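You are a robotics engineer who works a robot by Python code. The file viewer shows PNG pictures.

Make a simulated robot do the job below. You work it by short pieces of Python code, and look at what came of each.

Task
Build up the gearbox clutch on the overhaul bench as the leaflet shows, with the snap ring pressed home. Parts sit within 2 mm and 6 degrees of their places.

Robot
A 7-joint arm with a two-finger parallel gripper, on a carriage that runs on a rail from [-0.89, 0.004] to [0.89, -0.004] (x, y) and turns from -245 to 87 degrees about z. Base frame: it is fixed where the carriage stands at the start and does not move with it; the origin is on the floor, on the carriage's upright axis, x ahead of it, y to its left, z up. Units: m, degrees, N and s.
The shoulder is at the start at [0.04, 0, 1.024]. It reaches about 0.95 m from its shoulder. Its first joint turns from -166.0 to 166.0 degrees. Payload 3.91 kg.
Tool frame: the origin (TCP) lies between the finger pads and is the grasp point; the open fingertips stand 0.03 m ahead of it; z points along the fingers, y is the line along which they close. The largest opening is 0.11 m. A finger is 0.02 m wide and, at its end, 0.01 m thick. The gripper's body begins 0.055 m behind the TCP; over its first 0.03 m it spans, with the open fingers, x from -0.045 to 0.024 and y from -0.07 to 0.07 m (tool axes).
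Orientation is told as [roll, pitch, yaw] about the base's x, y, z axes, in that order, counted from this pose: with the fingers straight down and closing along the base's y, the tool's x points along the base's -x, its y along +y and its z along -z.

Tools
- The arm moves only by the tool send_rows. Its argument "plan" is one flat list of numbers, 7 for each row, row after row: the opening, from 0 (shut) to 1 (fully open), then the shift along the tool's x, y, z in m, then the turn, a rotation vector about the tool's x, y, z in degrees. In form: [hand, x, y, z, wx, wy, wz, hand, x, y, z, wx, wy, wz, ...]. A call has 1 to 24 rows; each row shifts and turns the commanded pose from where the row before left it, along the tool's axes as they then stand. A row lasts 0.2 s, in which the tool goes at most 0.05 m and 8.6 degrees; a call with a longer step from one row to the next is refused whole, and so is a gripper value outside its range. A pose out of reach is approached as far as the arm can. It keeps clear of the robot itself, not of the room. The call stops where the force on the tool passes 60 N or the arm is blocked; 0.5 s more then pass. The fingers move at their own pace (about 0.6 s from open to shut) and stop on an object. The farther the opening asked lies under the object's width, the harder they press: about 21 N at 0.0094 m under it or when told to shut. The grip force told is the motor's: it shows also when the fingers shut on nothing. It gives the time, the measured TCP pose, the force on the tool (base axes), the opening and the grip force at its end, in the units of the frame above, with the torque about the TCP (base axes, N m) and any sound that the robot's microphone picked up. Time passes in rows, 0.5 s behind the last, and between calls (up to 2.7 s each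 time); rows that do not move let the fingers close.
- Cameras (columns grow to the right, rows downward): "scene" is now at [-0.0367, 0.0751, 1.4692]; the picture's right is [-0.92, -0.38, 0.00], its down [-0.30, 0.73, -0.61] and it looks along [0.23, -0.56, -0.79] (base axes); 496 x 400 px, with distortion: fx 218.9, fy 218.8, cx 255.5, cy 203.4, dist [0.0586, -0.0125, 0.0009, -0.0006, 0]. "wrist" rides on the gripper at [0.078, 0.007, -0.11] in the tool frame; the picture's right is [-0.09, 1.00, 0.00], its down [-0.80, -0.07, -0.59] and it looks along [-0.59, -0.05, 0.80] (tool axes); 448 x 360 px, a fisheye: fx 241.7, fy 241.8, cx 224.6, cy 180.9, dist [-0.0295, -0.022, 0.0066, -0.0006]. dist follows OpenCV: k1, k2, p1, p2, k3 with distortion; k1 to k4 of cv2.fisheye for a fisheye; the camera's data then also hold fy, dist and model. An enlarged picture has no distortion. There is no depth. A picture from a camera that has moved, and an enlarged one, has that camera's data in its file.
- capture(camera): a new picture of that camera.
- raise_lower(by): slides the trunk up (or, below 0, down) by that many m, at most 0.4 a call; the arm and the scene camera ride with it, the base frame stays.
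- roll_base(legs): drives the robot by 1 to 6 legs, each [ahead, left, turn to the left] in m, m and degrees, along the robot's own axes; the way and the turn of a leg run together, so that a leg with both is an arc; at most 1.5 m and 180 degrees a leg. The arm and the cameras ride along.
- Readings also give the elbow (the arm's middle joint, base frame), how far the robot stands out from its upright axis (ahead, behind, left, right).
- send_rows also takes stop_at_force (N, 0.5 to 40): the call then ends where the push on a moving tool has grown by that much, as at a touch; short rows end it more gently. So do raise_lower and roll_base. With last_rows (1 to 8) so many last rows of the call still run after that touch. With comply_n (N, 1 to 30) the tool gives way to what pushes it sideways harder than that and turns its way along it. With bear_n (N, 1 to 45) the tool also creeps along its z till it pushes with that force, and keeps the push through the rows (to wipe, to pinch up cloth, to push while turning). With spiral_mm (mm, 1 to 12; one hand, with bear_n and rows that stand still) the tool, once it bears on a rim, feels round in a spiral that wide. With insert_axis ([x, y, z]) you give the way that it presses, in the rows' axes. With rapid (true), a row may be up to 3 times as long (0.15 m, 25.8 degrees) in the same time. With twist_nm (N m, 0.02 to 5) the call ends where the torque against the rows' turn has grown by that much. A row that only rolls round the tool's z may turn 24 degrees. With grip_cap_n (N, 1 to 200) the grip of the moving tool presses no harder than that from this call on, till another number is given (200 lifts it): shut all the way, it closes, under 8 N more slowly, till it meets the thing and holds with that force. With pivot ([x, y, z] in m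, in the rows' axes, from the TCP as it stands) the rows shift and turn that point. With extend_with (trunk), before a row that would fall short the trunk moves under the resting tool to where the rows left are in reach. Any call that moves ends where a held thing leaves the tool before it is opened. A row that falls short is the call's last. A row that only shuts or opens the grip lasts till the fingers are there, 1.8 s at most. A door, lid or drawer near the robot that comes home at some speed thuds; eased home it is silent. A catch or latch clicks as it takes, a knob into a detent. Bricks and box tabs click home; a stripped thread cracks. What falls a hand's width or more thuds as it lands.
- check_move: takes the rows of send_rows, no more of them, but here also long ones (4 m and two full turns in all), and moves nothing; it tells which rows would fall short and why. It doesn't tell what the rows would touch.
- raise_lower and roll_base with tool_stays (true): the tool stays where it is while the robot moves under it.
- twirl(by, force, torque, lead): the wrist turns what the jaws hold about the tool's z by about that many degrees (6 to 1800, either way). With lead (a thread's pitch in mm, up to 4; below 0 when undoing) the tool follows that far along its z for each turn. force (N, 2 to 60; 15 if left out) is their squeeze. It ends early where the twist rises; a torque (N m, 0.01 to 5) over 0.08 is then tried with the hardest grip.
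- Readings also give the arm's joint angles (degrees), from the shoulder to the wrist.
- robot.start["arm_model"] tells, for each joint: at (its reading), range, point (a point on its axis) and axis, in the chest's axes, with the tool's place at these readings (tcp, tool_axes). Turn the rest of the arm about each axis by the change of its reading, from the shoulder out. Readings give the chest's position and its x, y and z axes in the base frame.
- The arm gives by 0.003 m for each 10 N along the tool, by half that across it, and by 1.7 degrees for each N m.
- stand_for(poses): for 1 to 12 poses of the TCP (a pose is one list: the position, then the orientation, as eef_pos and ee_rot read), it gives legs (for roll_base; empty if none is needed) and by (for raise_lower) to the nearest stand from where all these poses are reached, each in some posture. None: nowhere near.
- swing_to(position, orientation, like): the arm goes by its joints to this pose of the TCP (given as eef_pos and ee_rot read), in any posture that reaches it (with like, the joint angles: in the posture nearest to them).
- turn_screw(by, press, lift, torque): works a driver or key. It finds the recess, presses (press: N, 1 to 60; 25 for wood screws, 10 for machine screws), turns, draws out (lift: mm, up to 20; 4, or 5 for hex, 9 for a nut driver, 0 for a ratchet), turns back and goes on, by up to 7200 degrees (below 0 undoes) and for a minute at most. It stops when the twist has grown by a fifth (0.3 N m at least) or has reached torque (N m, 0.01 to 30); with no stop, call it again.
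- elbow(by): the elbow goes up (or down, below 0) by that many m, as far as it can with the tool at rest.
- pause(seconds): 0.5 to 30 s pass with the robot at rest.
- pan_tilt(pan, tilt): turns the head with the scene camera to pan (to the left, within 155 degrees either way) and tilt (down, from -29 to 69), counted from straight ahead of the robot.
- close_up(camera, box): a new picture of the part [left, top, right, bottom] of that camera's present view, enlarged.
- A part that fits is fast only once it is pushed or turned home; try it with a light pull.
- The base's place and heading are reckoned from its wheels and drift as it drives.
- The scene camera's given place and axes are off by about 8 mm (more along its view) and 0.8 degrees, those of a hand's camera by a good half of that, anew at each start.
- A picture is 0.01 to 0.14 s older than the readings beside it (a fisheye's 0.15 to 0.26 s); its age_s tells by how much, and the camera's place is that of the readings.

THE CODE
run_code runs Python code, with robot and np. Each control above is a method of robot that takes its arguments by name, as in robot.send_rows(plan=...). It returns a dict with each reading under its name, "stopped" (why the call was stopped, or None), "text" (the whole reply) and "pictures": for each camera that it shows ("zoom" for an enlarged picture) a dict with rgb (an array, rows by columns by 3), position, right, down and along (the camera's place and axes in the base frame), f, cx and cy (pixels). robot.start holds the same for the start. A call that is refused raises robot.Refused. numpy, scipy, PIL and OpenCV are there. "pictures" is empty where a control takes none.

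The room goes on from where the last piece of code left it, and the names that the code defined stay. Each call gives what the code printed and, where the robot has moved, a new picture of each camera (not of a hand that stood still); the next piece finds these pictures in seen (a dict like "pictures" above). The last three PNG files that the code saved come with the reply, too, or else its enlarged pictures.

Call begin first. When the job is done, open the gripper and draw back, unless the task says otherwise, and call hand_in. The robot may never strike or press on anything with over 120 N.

Request:
begin()

```text
The code runs in /workdir/runs/start0.
time_s: 0.0
eef_pos: [0.3949, -0.2347, 1.0939]
ee_rot: [0.0, 0.1, 0.0]
force: [0.2, 1.1, 0.9]
moment: [0.0, 0.06, 0.0]
opening: 0.1101
gripper_force: 0.0
joint angles: [48.1, 6.2, 15.7, 105.9, -1.8, 68.1, -31.7]
elbow: [0.1018, -0.0505, 1.3967]
trunk travel left (down, up): [-0.469, 0.121]
robot x, y, heading: [-0.0023, -0.0009, -0.1]
stands out: [1.1, 1.1, 0.22, 0.305]
chest position: [-0.0, 0.0005, 1.0235]
chest axes: [[1.0, 0.0, 0.0], [0.0, 1.0, 0.0], [0.0, 0.0, 1.0]]
head pan, tilt: [-67.6, 52.5]
at 0 s; pictures: scene, wrist
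```

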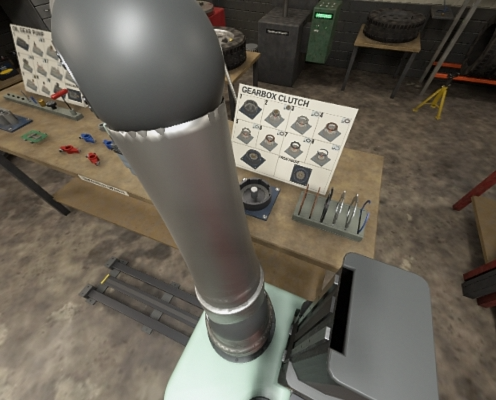

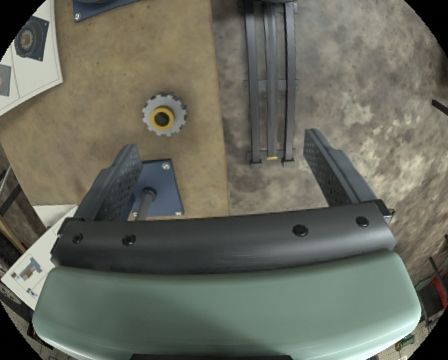

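```python
import numpy as np, cv2
from PIL import Image
print(robot.start.keys())
print(robot.start['arm_model'])
for k,v in robot.start['pictures'].items():
    print(k,{a:(b if a!='rgb' else b.shape) for a,b in v.items()})
r=robot.close_up(camera='scene',box=[225,75,365,195])
print(r['text'])
z=r['pictures']['zoom']; print({a:(b if a!='rgb' else b.shape) for a,b in z.items()})
r=robot.close_up(camera='scene',box=[235,160,385,260])
```

```text
dict_keys(['stopped', 'text', 'time_s', 'eef_pos', 'ee_rot', 'force', 'moment', 'opening', 'gripper_force', 'joint angles', 'elbow', 'trunk travel left (down, up)', 'robot x, y, heading', 'stands out', 'chest position', 'chest axes', 'head pan, tilt', 'pictures', 'arm_model'])
{'at': [48.05, 6.23, 15.74, 105.86, -1.83, 68.14, -31.72], 'range': [[-164.0, 164.0], [-84.0, 118.0], [-147.0, 147.0], [2.0, 147.0], [-164.0, 164.0], [-115.0, 115.0], [-172.0, 172.0]], 'point': [[0.04, 0.0, -0.16], [0.04, 0.0, 0.0], [0.0483, -0.0092, 0.1133], [0.0994, -0.0507, 0.3738], [0.2017, -0.1154, 0.366], [0.3949, -0.2348, 0.2749], [0.3949, -0.2348, 0.2049]], 'axis': [[0.0, 0.0, -1.0], [0.7437, 0.6685, 0.0], [0.0726, -0.0808, 0.9941], [0.5355, 0.844, 0.0295], [0.7895, -0.488, -0.3722], [0.5257, 0.8507, -0.0002], [0.0, -0.0003, -1.0]], 'slides': [False, False, False, False, False, False, False], 'tcp': [0.3949, -0.2349, 0.0699], 'tool_axes': [[-1.0, 0.0, 0.0], [0.0, 1.0, -0.0003], [0.0, -0.0003, -1.0]]}
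scene {'position': array([-0.0367,  0.0751,  1.4692]), 'right': array([-0.9246, -0.381 ,  0.    ]), 'down': array([-0.3024,  0.734 , -0.6081]), 'along': array([ 0.2317, -0.5622, -0.7939]), 'f': 218.9, 'cx': 255.5, 'cy': 203.4, 'fy': 218.8, 'dist': array([ 0.0586, -0.0125,  0.0009, -0.0006,  0.    ]), 'model': 'radial', 'age_s': 0.041, 'rgb': (400, 496, 3)}
wrist {'position': array([ 0.317 , -0.2288,  1.2032]), 'right': array([ 0.0869,  0.9962, -0.0012]), 'down': array([ 0.8009, -0.0692,  0.5948]), 'along': array([ 0.5924, -0.0526, -0.8039]), 'f': 241.7, 'cx': 224.6, 'cy': 180.9, 'fy': 241.8, 'dist': array([-0.0295, -0.022 ,  0.0066, -0.0006]), 'model': 'fisheye', 'age_s': 0.201, 'rgb': (360, 448, 3)}
3.34 times; it has an f, cx and cy of its own
{'position': array([-0.0367,  0.0751,  1.4692]), 'right': array([-0.9246, -0.381 ,  0.    ]), 'down': array([-0.3024,  0.734 , -0.6081]), 'along': array([ 0.2317, -0.5622, -0.7939]), 'f': 732.1, 'cx': 118.1, 'cy': 422.1, 'age_s': 0.041, 'rgb': (394, 496, 3)}
at 0 s; pictures: 002_zoom.png, 003_zoom.png
```

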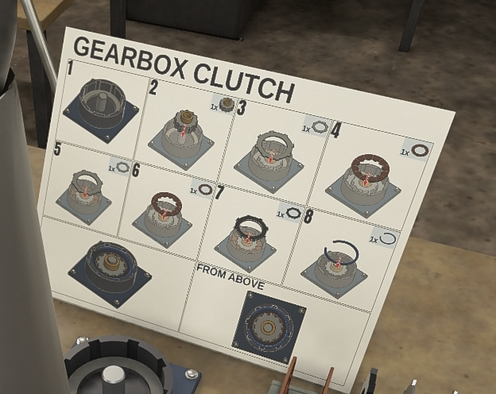

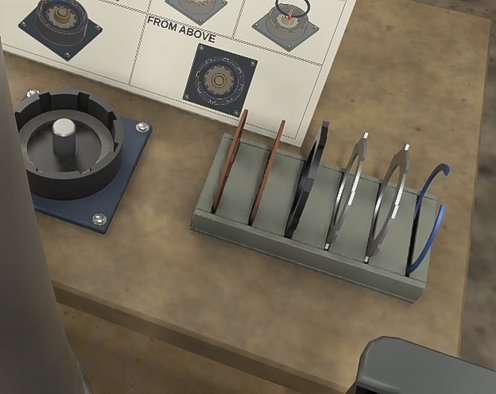

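```python
def zoom(cam,box,name=None,scale=2):
    r=robot.close_up(camera=cam,box=box)
    z=r['pictures']['zoom']
    if name:
        im=Image.fromarray(z['rgb']); im=im.resize((int(im.width*scale),int(im.height*scale)),Image.LANCZOS); im.save(name)
    return z
zoom('scene',[230,90,300,150],'a.png')
zoom('scene',[285,100,355,160],'b.png')
zoom('scene',[235,125,335,195],'c.png')
```

```text
at 0 s; pictures: a.png, b.png, c.png
```

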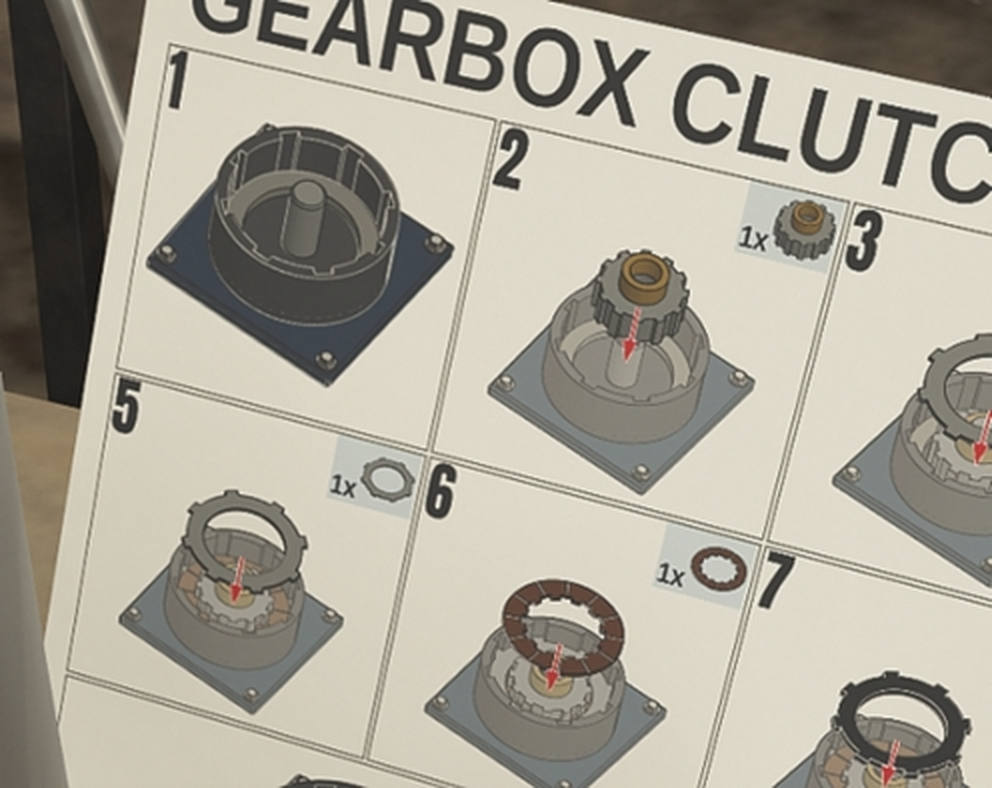

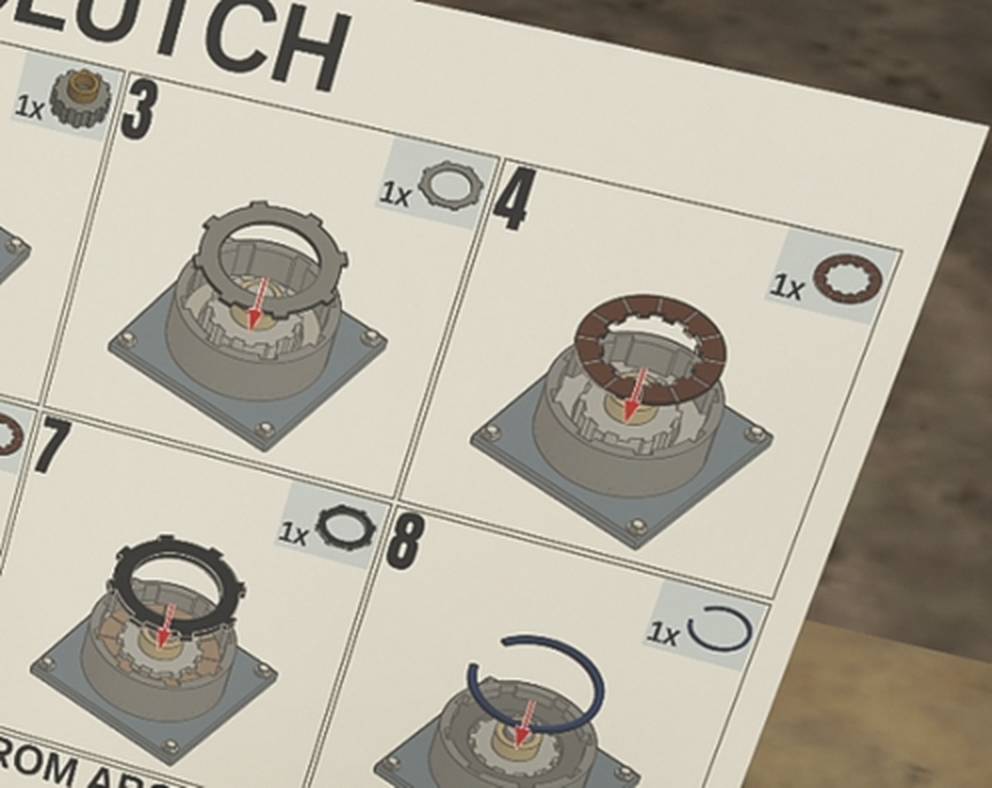

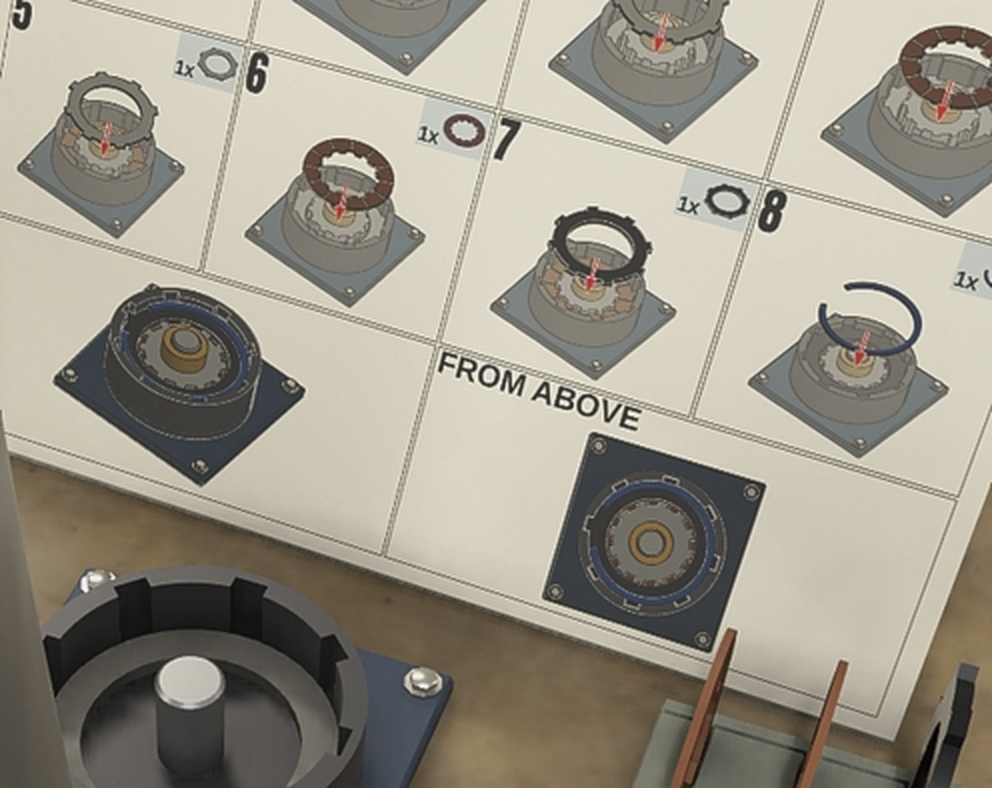

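```python
from scipy.spatial.transform import Rotation as Rot
np.set_printoptions(precision=4,suppress=True,linewidth=150)
R0=np.diag([-1.,1,-1])
def rpy2R(r): return Rot.from_euler('xyz',r,degrees=True).as_matrix()@R0
def R2rpy(R): return Rot.from_matrix(R@R0.T).as_euler('xyz',degrees=True)
def ray(cam,uv):
    uv=np.atleast_2d(np.array(uv,float))
    f=cam['f'];fy=cam.get('fy',f)
    K=np.array([[f,0,cam['cx']],[0,fy,cam['cy']],[0,0,1]])
    if 'dist' in cam and cam.get('model')=='fisheye':
        n=cv2.fisheye.undistortPoints(uv.reshape(-1,1,2),K,np.array(cam['dist'])).reshape(-1,2)
    elif 'dist' in cam:
        n=cv2.undistortPoints(uv.reshape(-1,1,2),K,np.array(cam['dist'])).reshape(-1,2)
    else:
        n=(uv-[cam['cx'],cam['cy']])/[f,fy]
    d=n[:,:1]*cam['right']+n[:,1:]*cam['down']+cam['along']
    return d/np.linalg.norm(d,axis=1,keepdims=True)
def proj(cam,P):
    P=np.atleast_2d(np.array(P,float))-cam['position']
    c=np.stack([P@cam['right'],P@cam['down'],P@cam['along']],1)
    f=cam['f'];fy=cam.get('fy',f)
    K=np.array([[f,0,cam['cx']],[0,fy,cam['cy']],[0,0,1]])
    if 'dist' in cam and cam.get('model')=='fisheye':
        return cv2.fisheye.projectPoints(c.reshape(-1,1,3),np.zeros(3),np.zeros(3),K,np.array(cam['dist']))[0].reshape(-1,2)
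    elif 'dist' in cam:
        return cv2.projectPoints(c,np.zeros(3),np.zeros(3),K,np.array(cam['dist']))[0].reshape(-1,2)
    return c[:,:2]/c[:,2:]*[f,fy]+[cam['cx'],cam['cy']]
def onz(cam,uv,z):
    d=ray(cam,uv); t=(z-cam['position'][2])/d[:,2]
    return cam['position']+d*t[:,None]
def tri(obs):
    A=np.zeros((3,3));b=np.zeros(3)
    for c,uv in obs:
        d=ray(c,uv)[0];M=np.eye(3)-np.outer(d,d);A+=M;b+=M@c['position']
    p=np.linalg.solve(A,b)
    return p,[np.linalg.norm(np.cross(p-c['position'],ray(c,uv)[0])) for c,uv in obs]
S0=robot.start['pictures']['scene'];W0=robot.start['pictures']['wrist']
for z in (0.75,0.8,0.85,0.9):
    print(z,onz(S0,[[255,192],[330,222],[266,221],[381,157],[372,262]],z).round(3).tolist(),onz(W0,[[163,115],[215,50],[225,200],[75,20]],z).round(3).tolist())
zoom('wrist',[120,75,210,155],'a.png')
zoom('scene',[0,60,160,200],'b.png')
```

```text
0.75 [[0.199, -0.491, 0.75], [-0.127, -0.46, 0.75], [0.102, -0.37, 0.75], [-0.28, -0.927, 0.75], [-0.286, -0.354, 0.75]] [[0.475, -0.369, 0.75], [0.356, -0.25, 0.75], [0.71, -0.263, 0.75], [0.219, -0.526, 0.75]]
0.8 [[0.182, -0.451, 0.8], [-0.121, -0.423, 0.8], [0.093, -0.339, 0.8], [-0.263, -0.858, 0.8], [-0.269, -0.324, 0.8]] [[0.457, -0.353, 0.8], [0.352, -0.248, 0.8], [0.666, -0.259, 0.8], [0.23, -0.494, 0.8]]
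0.85 [[0.166, -0.412, 0.85], [-0.115, -0.386, 0.85], [0.083, -0.308, 0.85], [-0.246, -0.788, 0.85], [-0.252, -0.294, 0.85]] [[0.44, -0.338, 0.85], [0.347, -0.245, 0.85], [0.623, -0.255, 0.85], [0.241, -0.461, 0.85]]
0.9 [[0.15, -0.373, 0.9], [-0.108, -0.349, 0.9], [0.073, -0.277, 0.9], [-0.229, -0.718, 0.9], [-0.234, -0.264, 0.9]] [[0.422, -0.322, 0.9], [0.343, -0.243, 0.9], [0.58, -0.251, 0.9], [0.252, -0.428, 0.9]]
at 0 s; pictures: a.png, b.png
```

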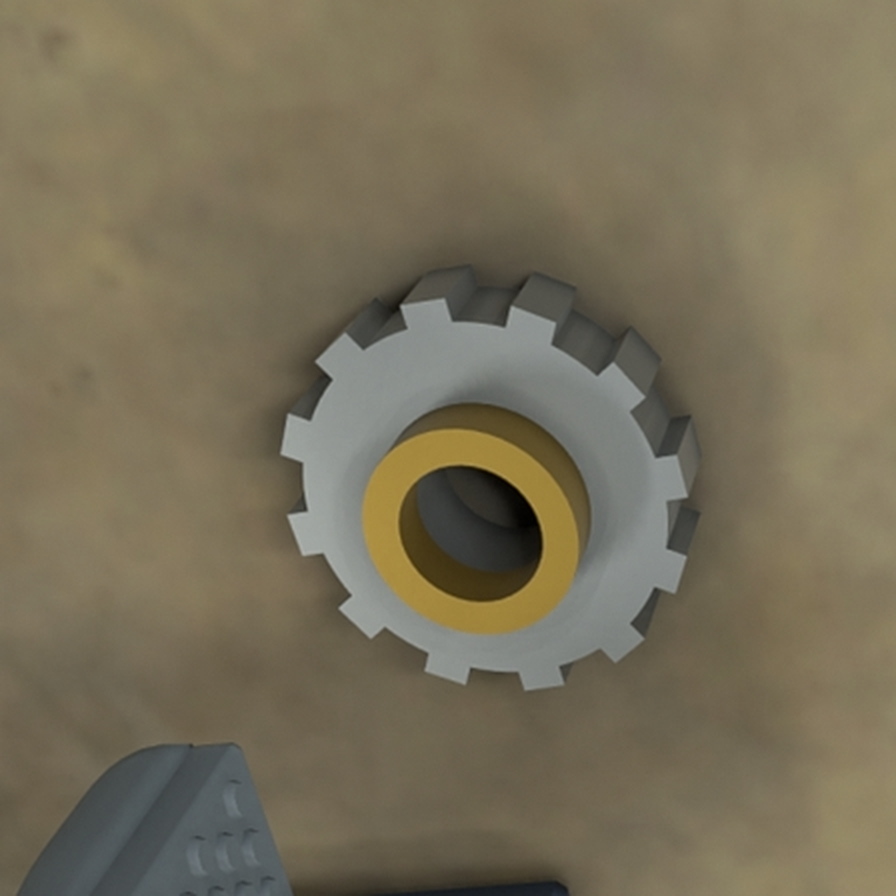

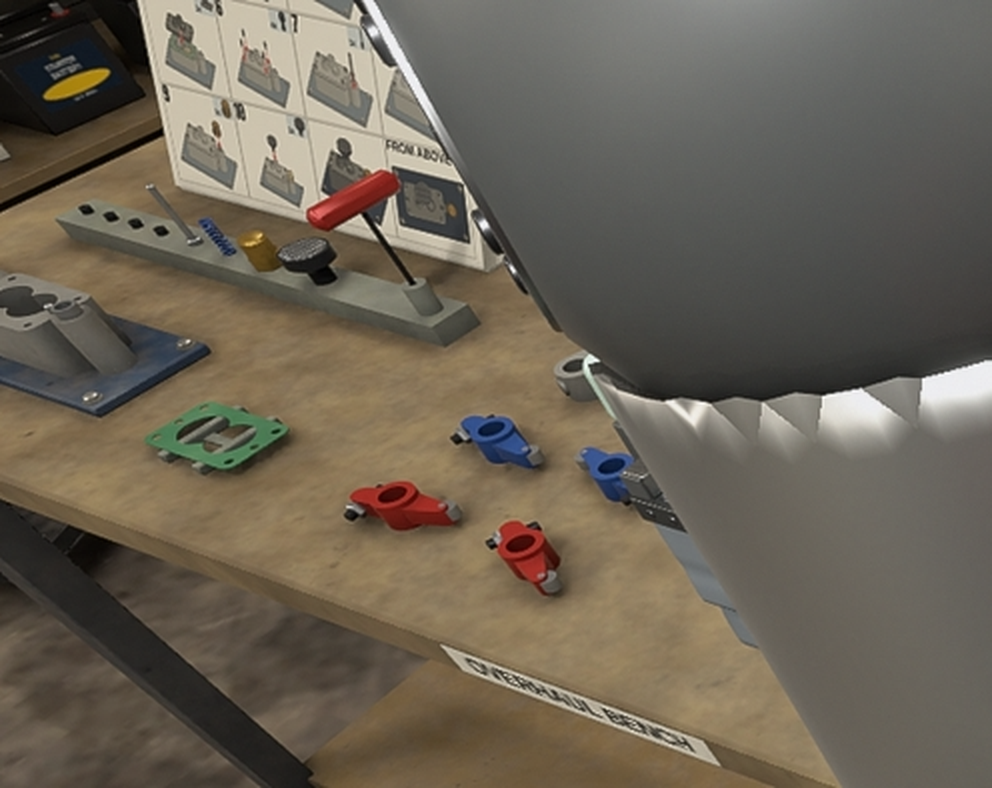

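```python
ST={'r':robot.start}
def upd(r):
    if 'eef_pos' in r: ST['r']=r
    return r
def pos(): return np.array(ST['r']['eef_pos'],float)
def rot(): return rpy2R(ST['r']['ee_rot'])
def brief(r=None):
    r=r or ST['r']
    print('t',r['time_s'],'pos',r['eef_pos'],'rot',r['ee_rot'],'F',r['force'],'M',r['moment'],'open',r['opening'],'gf',r['gripper_force'],'stop',r['stopped'],'J',r['joint angles'])
G={'h':1.0}
def mkrows(p0,Ra,p1,Rb,h,step=0.04,ang=7.5,n=None):
    rv=Rot.from_matrix(Ra.T@Rb).as_rotvec()
    if n is None: n=int(max(1,np.ceil(np.linalg.norm(p1-p0)/step),np.ceil(np.degrees(np.linalg.norm(rv))/ang)))
    rows=[];R=Ra.copy()
    for i in range(n):
        d=R.T@((p1-p0)/n)
        rows.append([h,*d,*np.degrees(rv/n)])
        R=R@Rot.from_rotvec(rv/n).as_matrix()
    return rows
def send(rows,**kw):
    r=robot.send_rows(plan=[float(x) for row in rows for x in row],**kw); return upd(r)
def move(p=None,R=None,h=None,step=0.04,ang=7.5,quiet=False,**kw):
    if h is not None: G['h']=h
    p=pos() if p is None else np.array(p,float)
    if R is None: R=rot()
    R=np.array(R,float)
    if R.shape==(3,): R=rpy2R(R)
    rows=mkrows(pos(),rot(),p,R,G['h'],step,ang)
    for i in range(0,len(rows),24):
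        r=send(rows[i:i+24],**kw)
        if r['stopped']: break
    if not quiet: brief(r)
    return r
def check(p,R):
    R=np.array(R,float)
    if R.shape==(3,): R=rpy2R(R)
    rows=mkrows(pos(),rot(),np.array(p,float),R,G['h'],n=12)
    r=robot.check_move(plan=[float(x) for row in rows for x in row]); print(r['text'])
check([0.22,-0.36,1.12],[0,0,0])
r=move([0.22,-0.36,1.12],[0,0,0])
print(r['text'])
```

```text
every row is in reach
t 1.7 pos [0.2185, -0.3603, 1.1194] rot [0.1, 0.0, 0.0] F [0.6, 0.7, 0.2] M [-0.02, 0.02, 0.01] open 0.1101 gf 0.1 stop None J [63.4, 1.7, -0.3, 106.9, 0.1, 71.4, -63.8]
time_s: 1.7
eef_pos: [0.2185, -0.3603, 1.1194]
ee_rot: [0.1, 0.0, 0.0]
force: [0.6, 0.7, 0.2]
moment: [-0.02, 0.02, 0.01]
opening: 0.1101
gripper_force: 0.1
joint angles: [63.4, 1.7, -0.3, 106.9, 0.1, 71.4, -63.8]
elbow: [0.0619, -0.0458, 1.4034]
joints allow a turn about the tool's z of: [230.0, -100.0]
trunk travel left (down, up): [-0.469, 0.121]
robot x, y, heading: [-0.0023, -0.0009, -0.1]
stands out: [1.1, 1.1, 0.22, 0.43]
chest position: [0.0001, 0.0006, 1.0235]
chest axes: [[1.0, 0.0, -0.0001], [0.0, 1.0, -0.0001], [0.0001, 0.0001, 1.0]]
head pan, tilt: [-67.6, 52.5]
at 2 s; pictures: scene, wrist
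```

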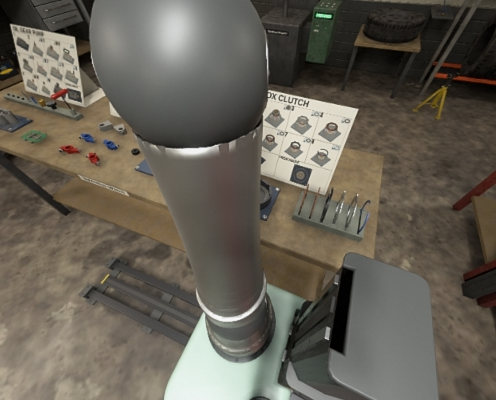

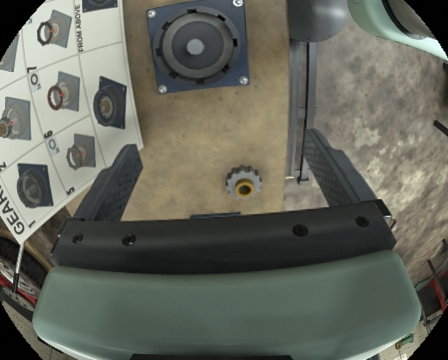

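```python
W1=seen['wrist']
print(tri([(W0,[162,119]),(W1,[244,188])]))
print(tri([(S0,[254,188.3]),(W1,[194,46])]))
Z1=zoom('wrist',[140,0,260,100],'a.png')
Z1h=zoom('wrist',[210,150,280,215],'b.png')
print({a:(b if a!='rgb' else b.shape) for a,b in Z1.items()})
```

```text
(array([ 0.4488, -0.3425,  0.8408]), [np.float64(0.0013384532719797069), np.float64(0.0013384532719798886)])
(array([ 0.162 , -0.3975,  0.8876]), [np.float64(0.0016659718067394969), np.float64(0.0016659718067394845)])
{'position': array([ 0.1402, -0.3549,  1.2279]), 'right': array([0.087 , 0.9962, 0.0009]), 'down': array([ 0.8002, -0.0704,  0.5955]), 'along': array([ 0.5933, -0.0511, -0.8033]), 'f': 654.3, 'cx': 319.9, 'cy': 677.3, 'age_s': 0.196, 'rgb': (448, 448, 3)}
at 2 s; pictures: a.png, b.png
```

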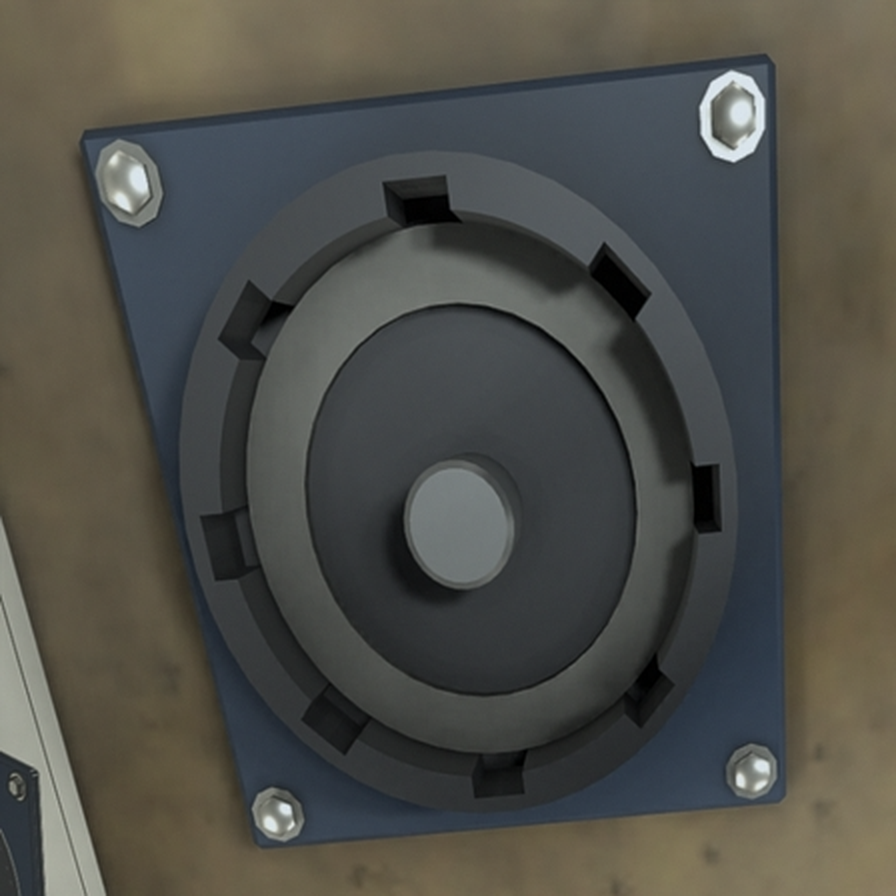

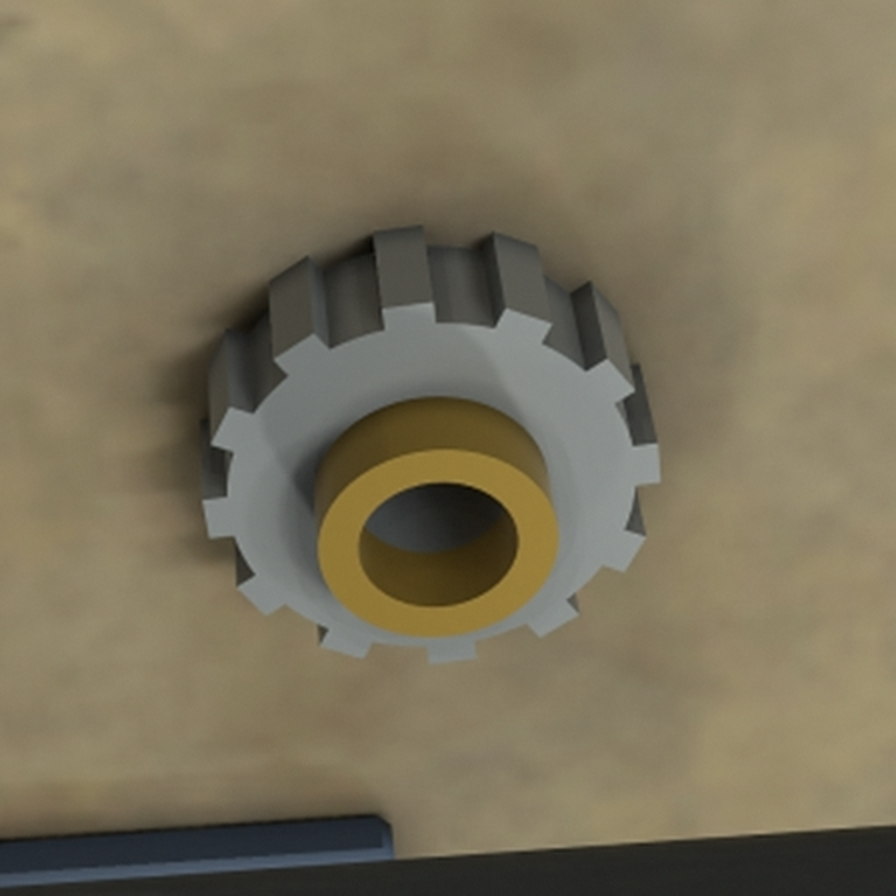

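```python
VIEWS={}
def boxfor(cam,P,half):
    uv=proj(cam,P)[0]
    H,Wd=cam['rgb'].shape[:2]
    return [max(0,uv[0]-half),max(0,uv[1]-half),min(Wd,uv[0]+half),min(H,uv[1]+half)]
def snap(key,P,half,name=None,scale=2):
    c=robot.capture(camera='wrist')['pictures']['wrist']
    b=[int(round(x)) for x in boxfor(c,P,half)]
    z=zoom('wrist',b,name,scale)
    z['tcp']=pos();z['R']=rot()
    VIEWS[key]=z
    return z
Z1['tcp']=pos();Z1['R']=rot();VIEWS['d1']=Z1
Z1h['tcp']=pos();Z1h['R']=rot();VIEWS['h1']=Z1h
r=move([0.05,-0.38,1.10],[0,0,0])
snap('d2',[0.16,-0.40,0.84],58,'a.png')
r=move([-0.12,-0.38,1.10],[0,0,0])
snap('d3',[0.16,-0.40,0.84],45,'b.png')
snap('r1',[-0.12,-0.41,0.85],80,'c.png')
```

```text
t 3.1 pos [0.0513, -0.3794, 1.1004] rot [0.0, 0.0, 0.0] F [0.6, -0.1, -0.1] M [-0.03, 0.03, 0.01] open 0.1101 gf 0.1 stop None J [74.0, -0.9, -14.3, 112.9, -0.1, 68.0, -88.3]
t 4.5 pos [-0.1215, -0.3791, 1.0994] rot [0.0, -0.1, 0.1] F [-0.1, -0.7, -0.1] M [-0.02, -0.02, -0.03] open 0.1101 gf 0.1 stop None J [86.0, 4.4, -28.6, 107.5, 2.4, 68.8, -115.4]
at 5 s; pictures: scene, wrist, a.png, b.png, c.png
```

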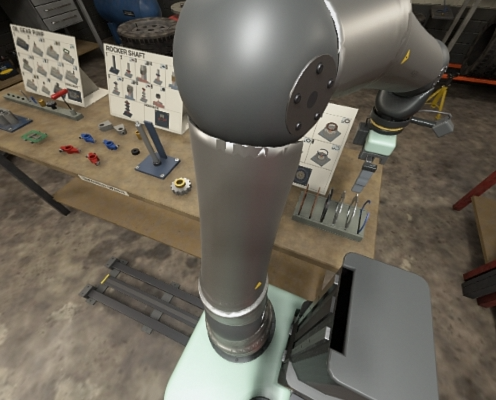

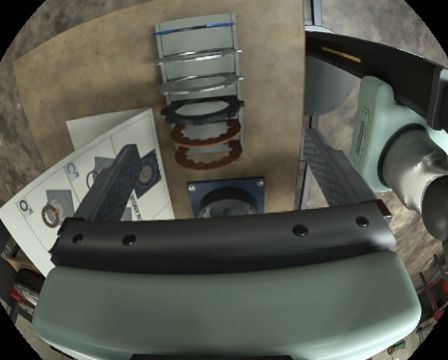

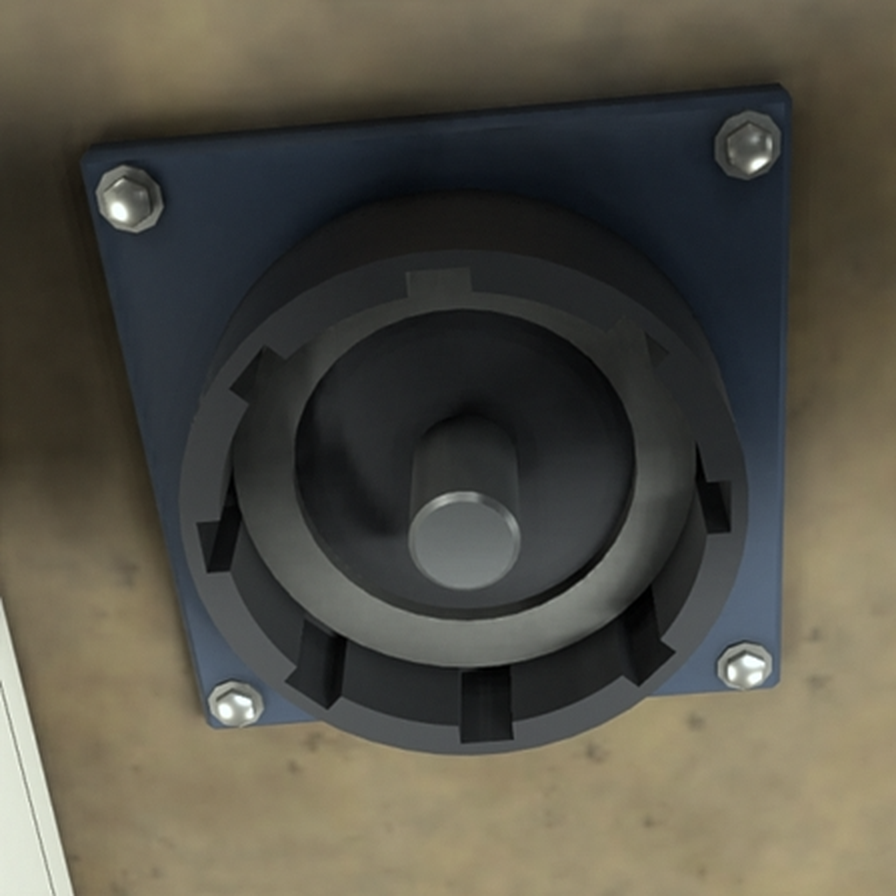

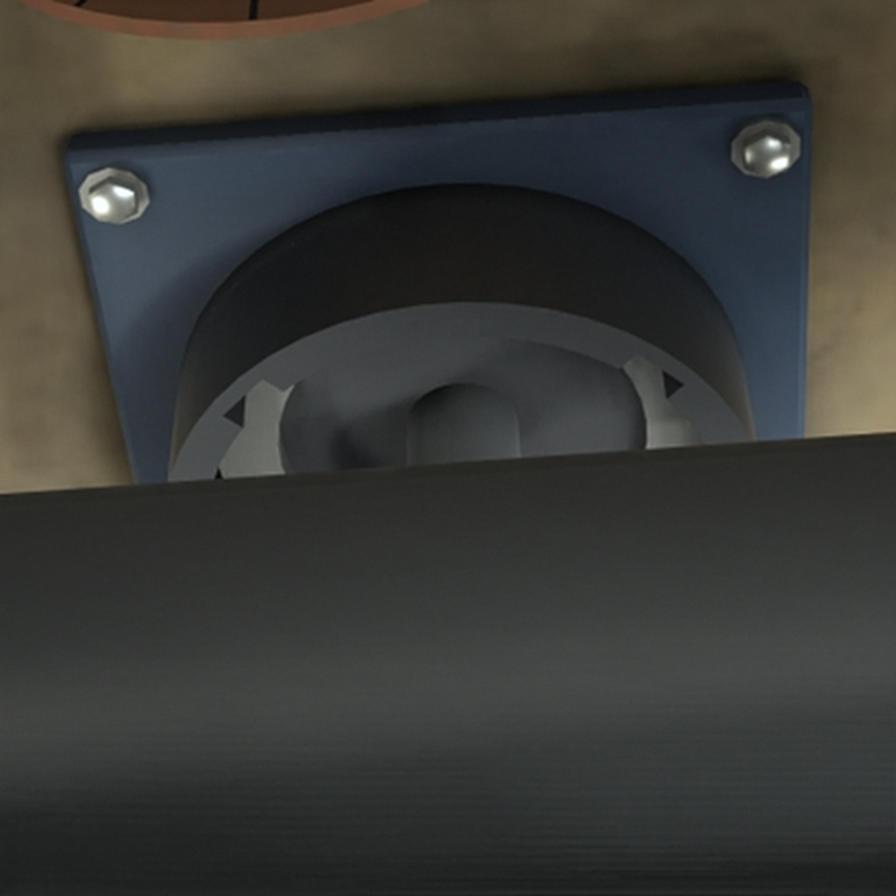

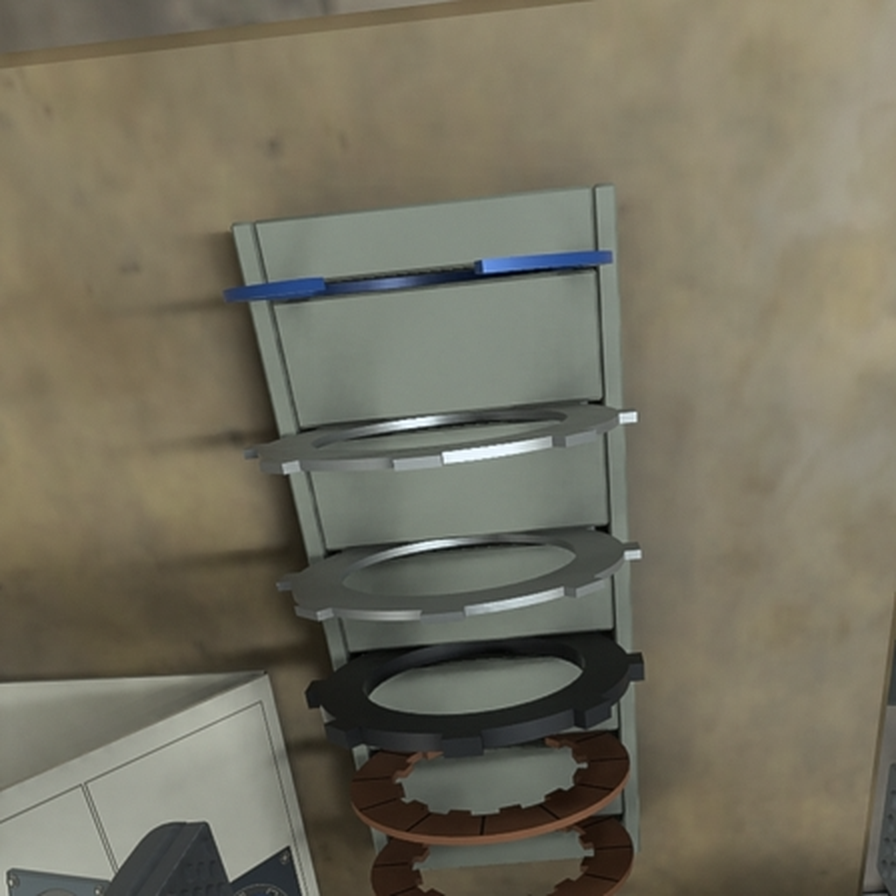

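```python
r=move([-0.10,-0.36,1.08],[0,0,-90])
snap('r2',[-0.11,-0.41,0.85],100,'a.png')
r=move([0.16,-0.33,1.04],[0,0,-90])
snap('d4',[0.16,-0.40,0.84],70,'b.png')
r=move([0.20,-0.38,1.04],[0,0,-180])
snap('d5',[0.16,-0.40,0.84],70,'c.png')
```

```text
t 7.5 pos [-0.0985, -0.361, 1.0788] rot [-0.3, -0.2, -90.4] F [-0.3, 0.7, 0.5] M [0.02, -0.03, 0.0] open 0.1101 gf 0.1 stop None J [79.6, 1.2, -31.7, 114.2, 0.4, 64.6, -21.1]
t 9.4 pos [0.1604, -0.3293, 1.0408] rot [-0.1, 0.0, -89.6] F [0.6, 0.3, 0.1] M [0.0, -0.01, 0.03] open 0.1101 gf 0.1 stop None J [58.6, -2.1, -11.0, 124.0, -0.5, 58.2, 20.3]
t 12.5 pos [0.1988, -0.3791, 1.0408] rot [0.1, 0.3, 179.8] F [-0.1, -0.2, 0.2] M [-0.01, -0.01, -0.01] open 0.1101 gf 0.0 stop None J [54.1, 6.9, -14.3, 114.1, 2.2, 59.0, 110.8]
at 12 s; pictures: scene, wrist, a.png, b.png, c.png
```

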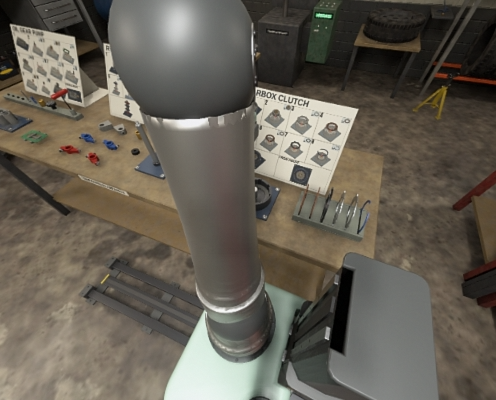

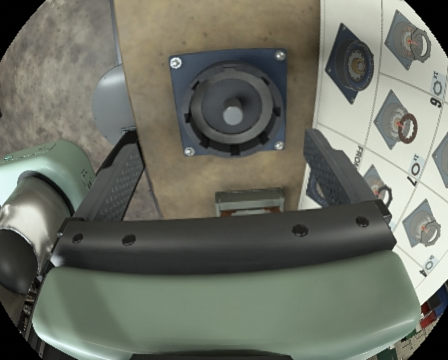

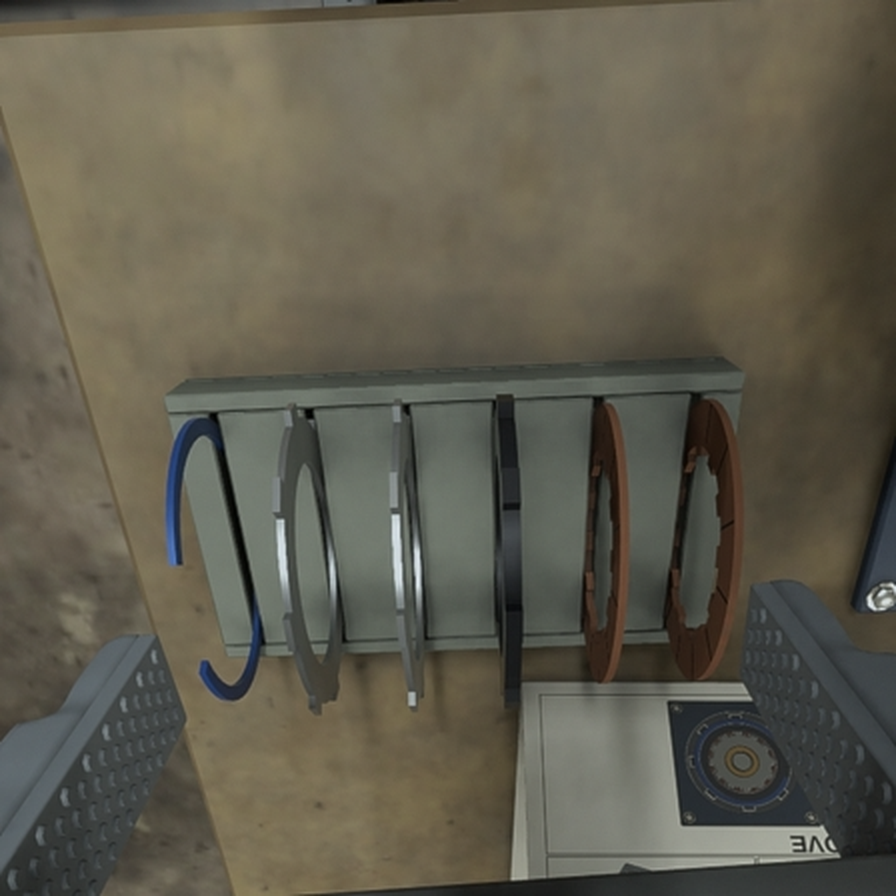

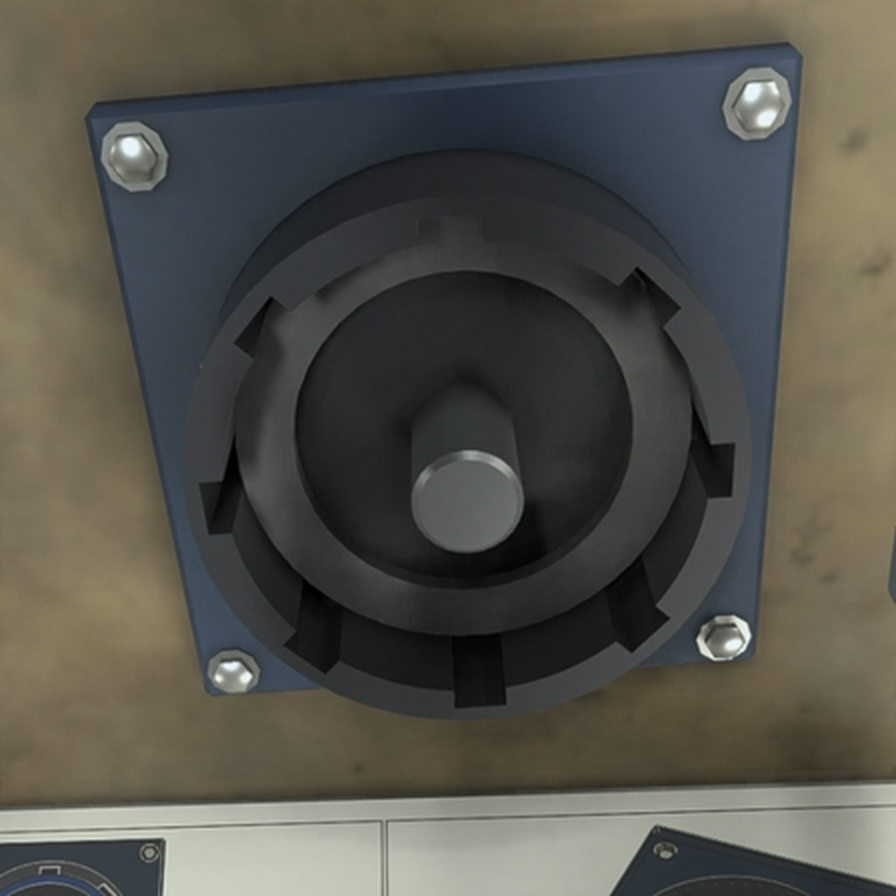

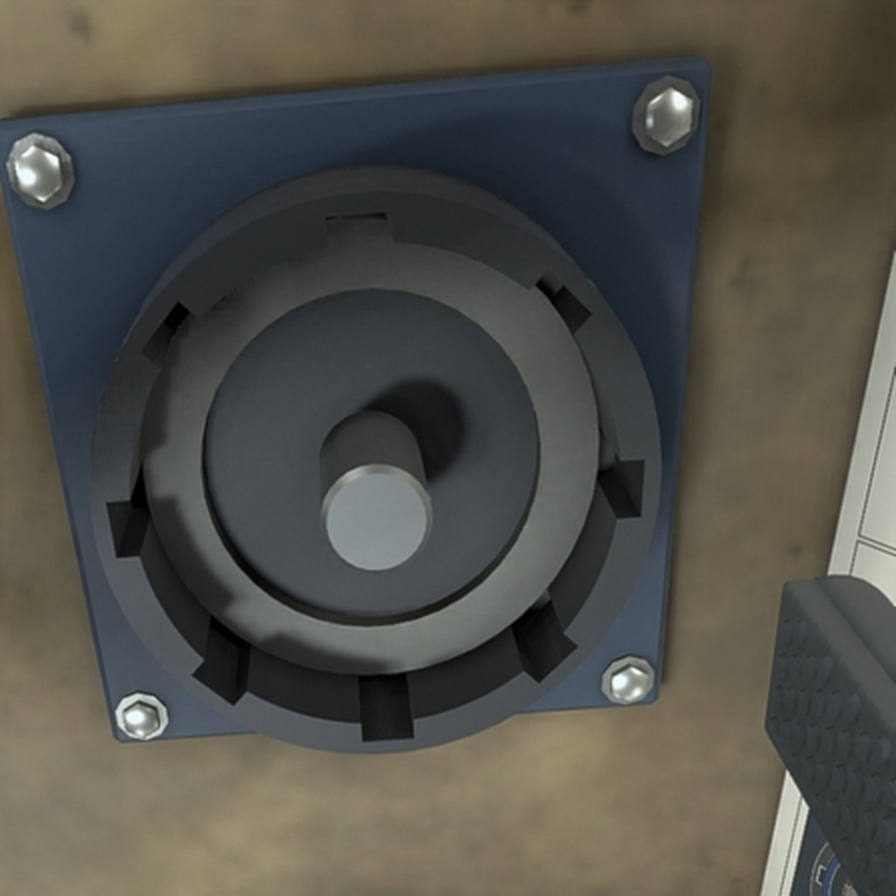

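```python
from scipy.optimize import least_squares
def u2(p,s=2): return (np.array(p,float)+0.5)/s-0.5
OBS={'d1':{0:[(474,798),(524,792)],1:[(646,728),(673,686)],2:[(721,532),(719,464)],3:[(651,291),(606,242)],4:[(446,175),(383,181)],5:[(250,281),(218,338)],6:[(200,516),(217,581)],7:[(302,717),(345,755)]},
'd2':{0:[(461,743),(514,739)],1:[(640,686),(675,653)],2:[(732,531),(730,480)],4:[(469,267),(406,272)],5:[(264,346),(230,388)],6:[(196,523),(205,573)],7:[(285,679),(329,708)]},
'd4':{6:[(455,708),(507,705)],7:[(632,652),(669,618)],0:[(732,496),(735,443)],1:[(680,308),(637,268)],2:[(481,214),(418,218)],3:[(271,297),(235,343)],4:[(199,483),(208,535)],5:[(284,644),(327,673)]},
'd5':{4:[(362,741),(414,738)],5:[(541,684),(578,648)],6:[(641,516),(644,460)],7:[(592,315),(549,273)],0:[(387,212),(326,217)],1:[(179,301),(142,352)],2:[(106,503),(116,558)],3:[(192,672),(236,704)]}}
CAL=np.zeros(6)
def corr(c,cal=None):
    cal=CAL if cal is None else cal
    M=np.stack([c['right'],c['down'],c['along']],1)
    U,_,Vt=np.linalg.svd(M);M=U@Vt
    M2=M@Rot.from_rotvec(np.radians(cal[3:6])).as_matrix()
    o=dict(c);o['position']=c['position']+M@(cal[:3]/1000);o['right'],o['down'],o['along']=M2.T
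    return o
def slotpts(d,k):
    a=np.radians(d[3]+45*k);e=np.array([np.cos(a),np.sin(a),0]);t=np.array([-np.sin(a),np.cos(a),0])
    c=np.array(d[:3]);return np.array([c+d[4]*e-d[5]*t,c+d[4]*e+d[5]*t])
def res(x):
    out=[]
    for v,o in OBS.items():
        c=corr(VIEWS[v],x[6:])
        for k,p in o.items(): out.append((proj(c,slotpts(x,k))-u2(p)).ravel())
    out.append(x[6:9]/4*0.5);out.append(x[9:]/0.5*0.5)
    return np.concatenate(out)
s=least_squares(res,[0.16,-0.4,0.85,0,0.055,0.006,0,0,0,0,0,0],x_scale=[1e-3]*3+[1,1e-3,1e-3]+[1]*6)
print(s.x, np.sqrt(np.mean(s.fun**2)))
print(np.sqrt(np.diag(np.linalg.inv(s.jac.T@s.jac)))*0.5)
for v,o in OBS.items():
    c=corr(VIEWS[v],s.x[6:]);print(v,np.mean([proj(c,slotpts(s.x,k))-u2(p) for k,p in o.items()],axis=(0,1)),VIEWS[v]['f'])
```

```text
[  0.1682  -0.3932   0.8422  -1.0009   0.0611   0.0065   5.224  -22.2887  15.7622  -2.1975  -0.2498   0.4924] 1.5774585312799718
[0.0001 0.0001 0.0039 0.0406 0.     0.     0.4222 2.2612 3.1454 0.0565 0.0658 0.0409]
d1 [0.088 0.412] 654.3
d2 [0.4554 1.2599] 854.3
d4 [-1.7597 -1.1967] 681.6
d5 [ 1.2751 -0.4968] 641.3
at 12 s; pictures: none, as the robot has not moved
```

```python
for k,v in VIEWS.items():
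    print(k,v['R'].T@(v['position']-v['tcp']),v['R'].T@v['along'],v['R'].T@v['right'],v['f'],v['cx'],v['cy'],v['age_s'])
r=upd(robot.pause(seconds=1));brief()
z=snap('d5b',[0.16,-0.40,0.84],70)
v=z;print(v['R'].T@(v['position']-v['tcp']),v['position'],VIEWS['d5']['position'],v['along'],VIEWS['d5']['along'],v['f'],v['cx'],v['cy'])
a=cv2.cvtColor(VIEWS['d5']['rgb'],cv2.COLOR_RGB2GRAY).astype(np.float32);b=cv2.cvtColor(z['rgb'],cv2.COLOR_RGB2GRAY).astype(np.float32)
print(cv2.phaseCorrelate(a,b))
for v,o in OBS.items():
    c=corr(VIEWS[v],s.x[6:]);print(v,np.array([proj(c,slotpts(s.x,k))-u2(p) for k,p in o.items()]).round(1).reshape(-1,4).tolist())
```

```text
d1 [ 0.0783  0.0056 -0.1085] [-0.5933 -0.0525  0.8032] [-0.087   0.9962  0.0008] 654.3 319.9 677.3 0.196
h1 [ 0.0783  0.0056 -0.1085] [-0.5933 -0.0525  0.8032] [-0.087   0.9962  0.0008] 1510.7 91.7 213.6 0.196
d2 [ 0.0784  0.006  -0.1068] [-0.5944 -0.0527  0.8024] [-0.089   0.9961 -0.0004] 854.3 246.4 380.5 0.208
d3 [ 0.0769  0.0063 -0.1095] [-0.5939 -0.0542  0.8027] [-0.0885  0.996   0.0019] 1142.8 211.7 62.7 0.197
r1 [ 0.0769  0.0063 -0.1095] [-0.5939 -0.0542  0.8027] [-0.0885  0.996   0.0019] 459.4 282.0 485.8 0.197
r2 [ 0.0779  0.007  -0.1088] [-0.5915 -0.0525  0.8047] [-0.0879  0.9962  0.0005] 399.5 233.6 382.4 0.205
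d4 [ 0.0788  0.0074 -0.11  ] [-0.592  -0.0534  0.8041] [-0.0908  0.9959 -0.0006] 681.6 212.2 371.5 0.182
d5 [ 0.0787  0.0075 -0.1084] [-0.591  -0.051   0.8051] [-0.0872  0.9962 -0.001 ] 641.3 164.5 436.4 0.19
t 13.5 pos [0.1987, -0.3788, 1.041] rot [0.3, 0.3, -180.0] F [0.2, 0.5, 0.2] M [0.01, -0.02, 0.03] open 0.1101 gf 0.1 stop None J [54.1, 6.8, -14.3, 114.2, 2.2, 59.0, 110.6]
[ 0.0791  0.0075 -0.109 ] [ 0.2772 -0.3857  1.1505] [ 0.2769 -0.3867  1.1496] [-0.5873  0.0506 -0.8078] [-0.5866  0.0516 -0.8083] 641.3 164.5 436.4
((-0.23100542568602123, -0.02957846378401996), 0.9969170801986883)
d1 [[1.0, 1.1, 0.7, 2.0], [-1.4, 1.6, 2.0, 1.2], [2.1, 0.8, 2.0, 1.4], [1.9, 0.7, 0.8, -0.9], [-0.4, -1.8, -0.4, -1.4], [-2.2, -1.5, -1.4, -0.3], [-1.0, 0.5, -1.6, 0.1], [-0.6, 2.1, -0.1, 0.9]]
d2 [[0.4, -1.1, -0.2, -0.8], [-0.3, 0.3, 0.7, 0.2], [0.1, 2.5, 1.3, 3.2], [0.6, 3.8, 0.7, 3.7], [0.6, 2.3, 0.0, 2.6], [0.8, 1.0, 1.5, 0.1], [0.4, 0.4, -0.3, -0.4]]
d4 [[-1.7, -3.8, -2.5, -3.8], [-2.3, -2.3, -1.8, -1.9], [-2.1, -0.6, -1.8, 0.1], [-1.0, 0.5, -1.0, 0.5], [-1.7, 0.9, -2.3, 1.4], [-2.1, -0.1, -2.2, -0.4], [-1.3, -1.3, -0.8, -2.4], [-1.3, -2.6, -2.2, -3.3]]
d5 [[2.2, -1.5, 1.5, -1.9], [1.0, -2.1, 1.7, -2.0], [2.0, -0.5, 2.6, -0.4], [1.9, -0.8, 1.6, -1.6], [2.5, 0.3, 0.3, 0.8], [-0.7, 1.2, -0.4, 0.6], [1.0, 0.3, 1.3, -0.4], [1.5, 0.7, 0.3, -0.7]]
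at 13 s; pictures: scene, wrist, 035_zoom.png
```

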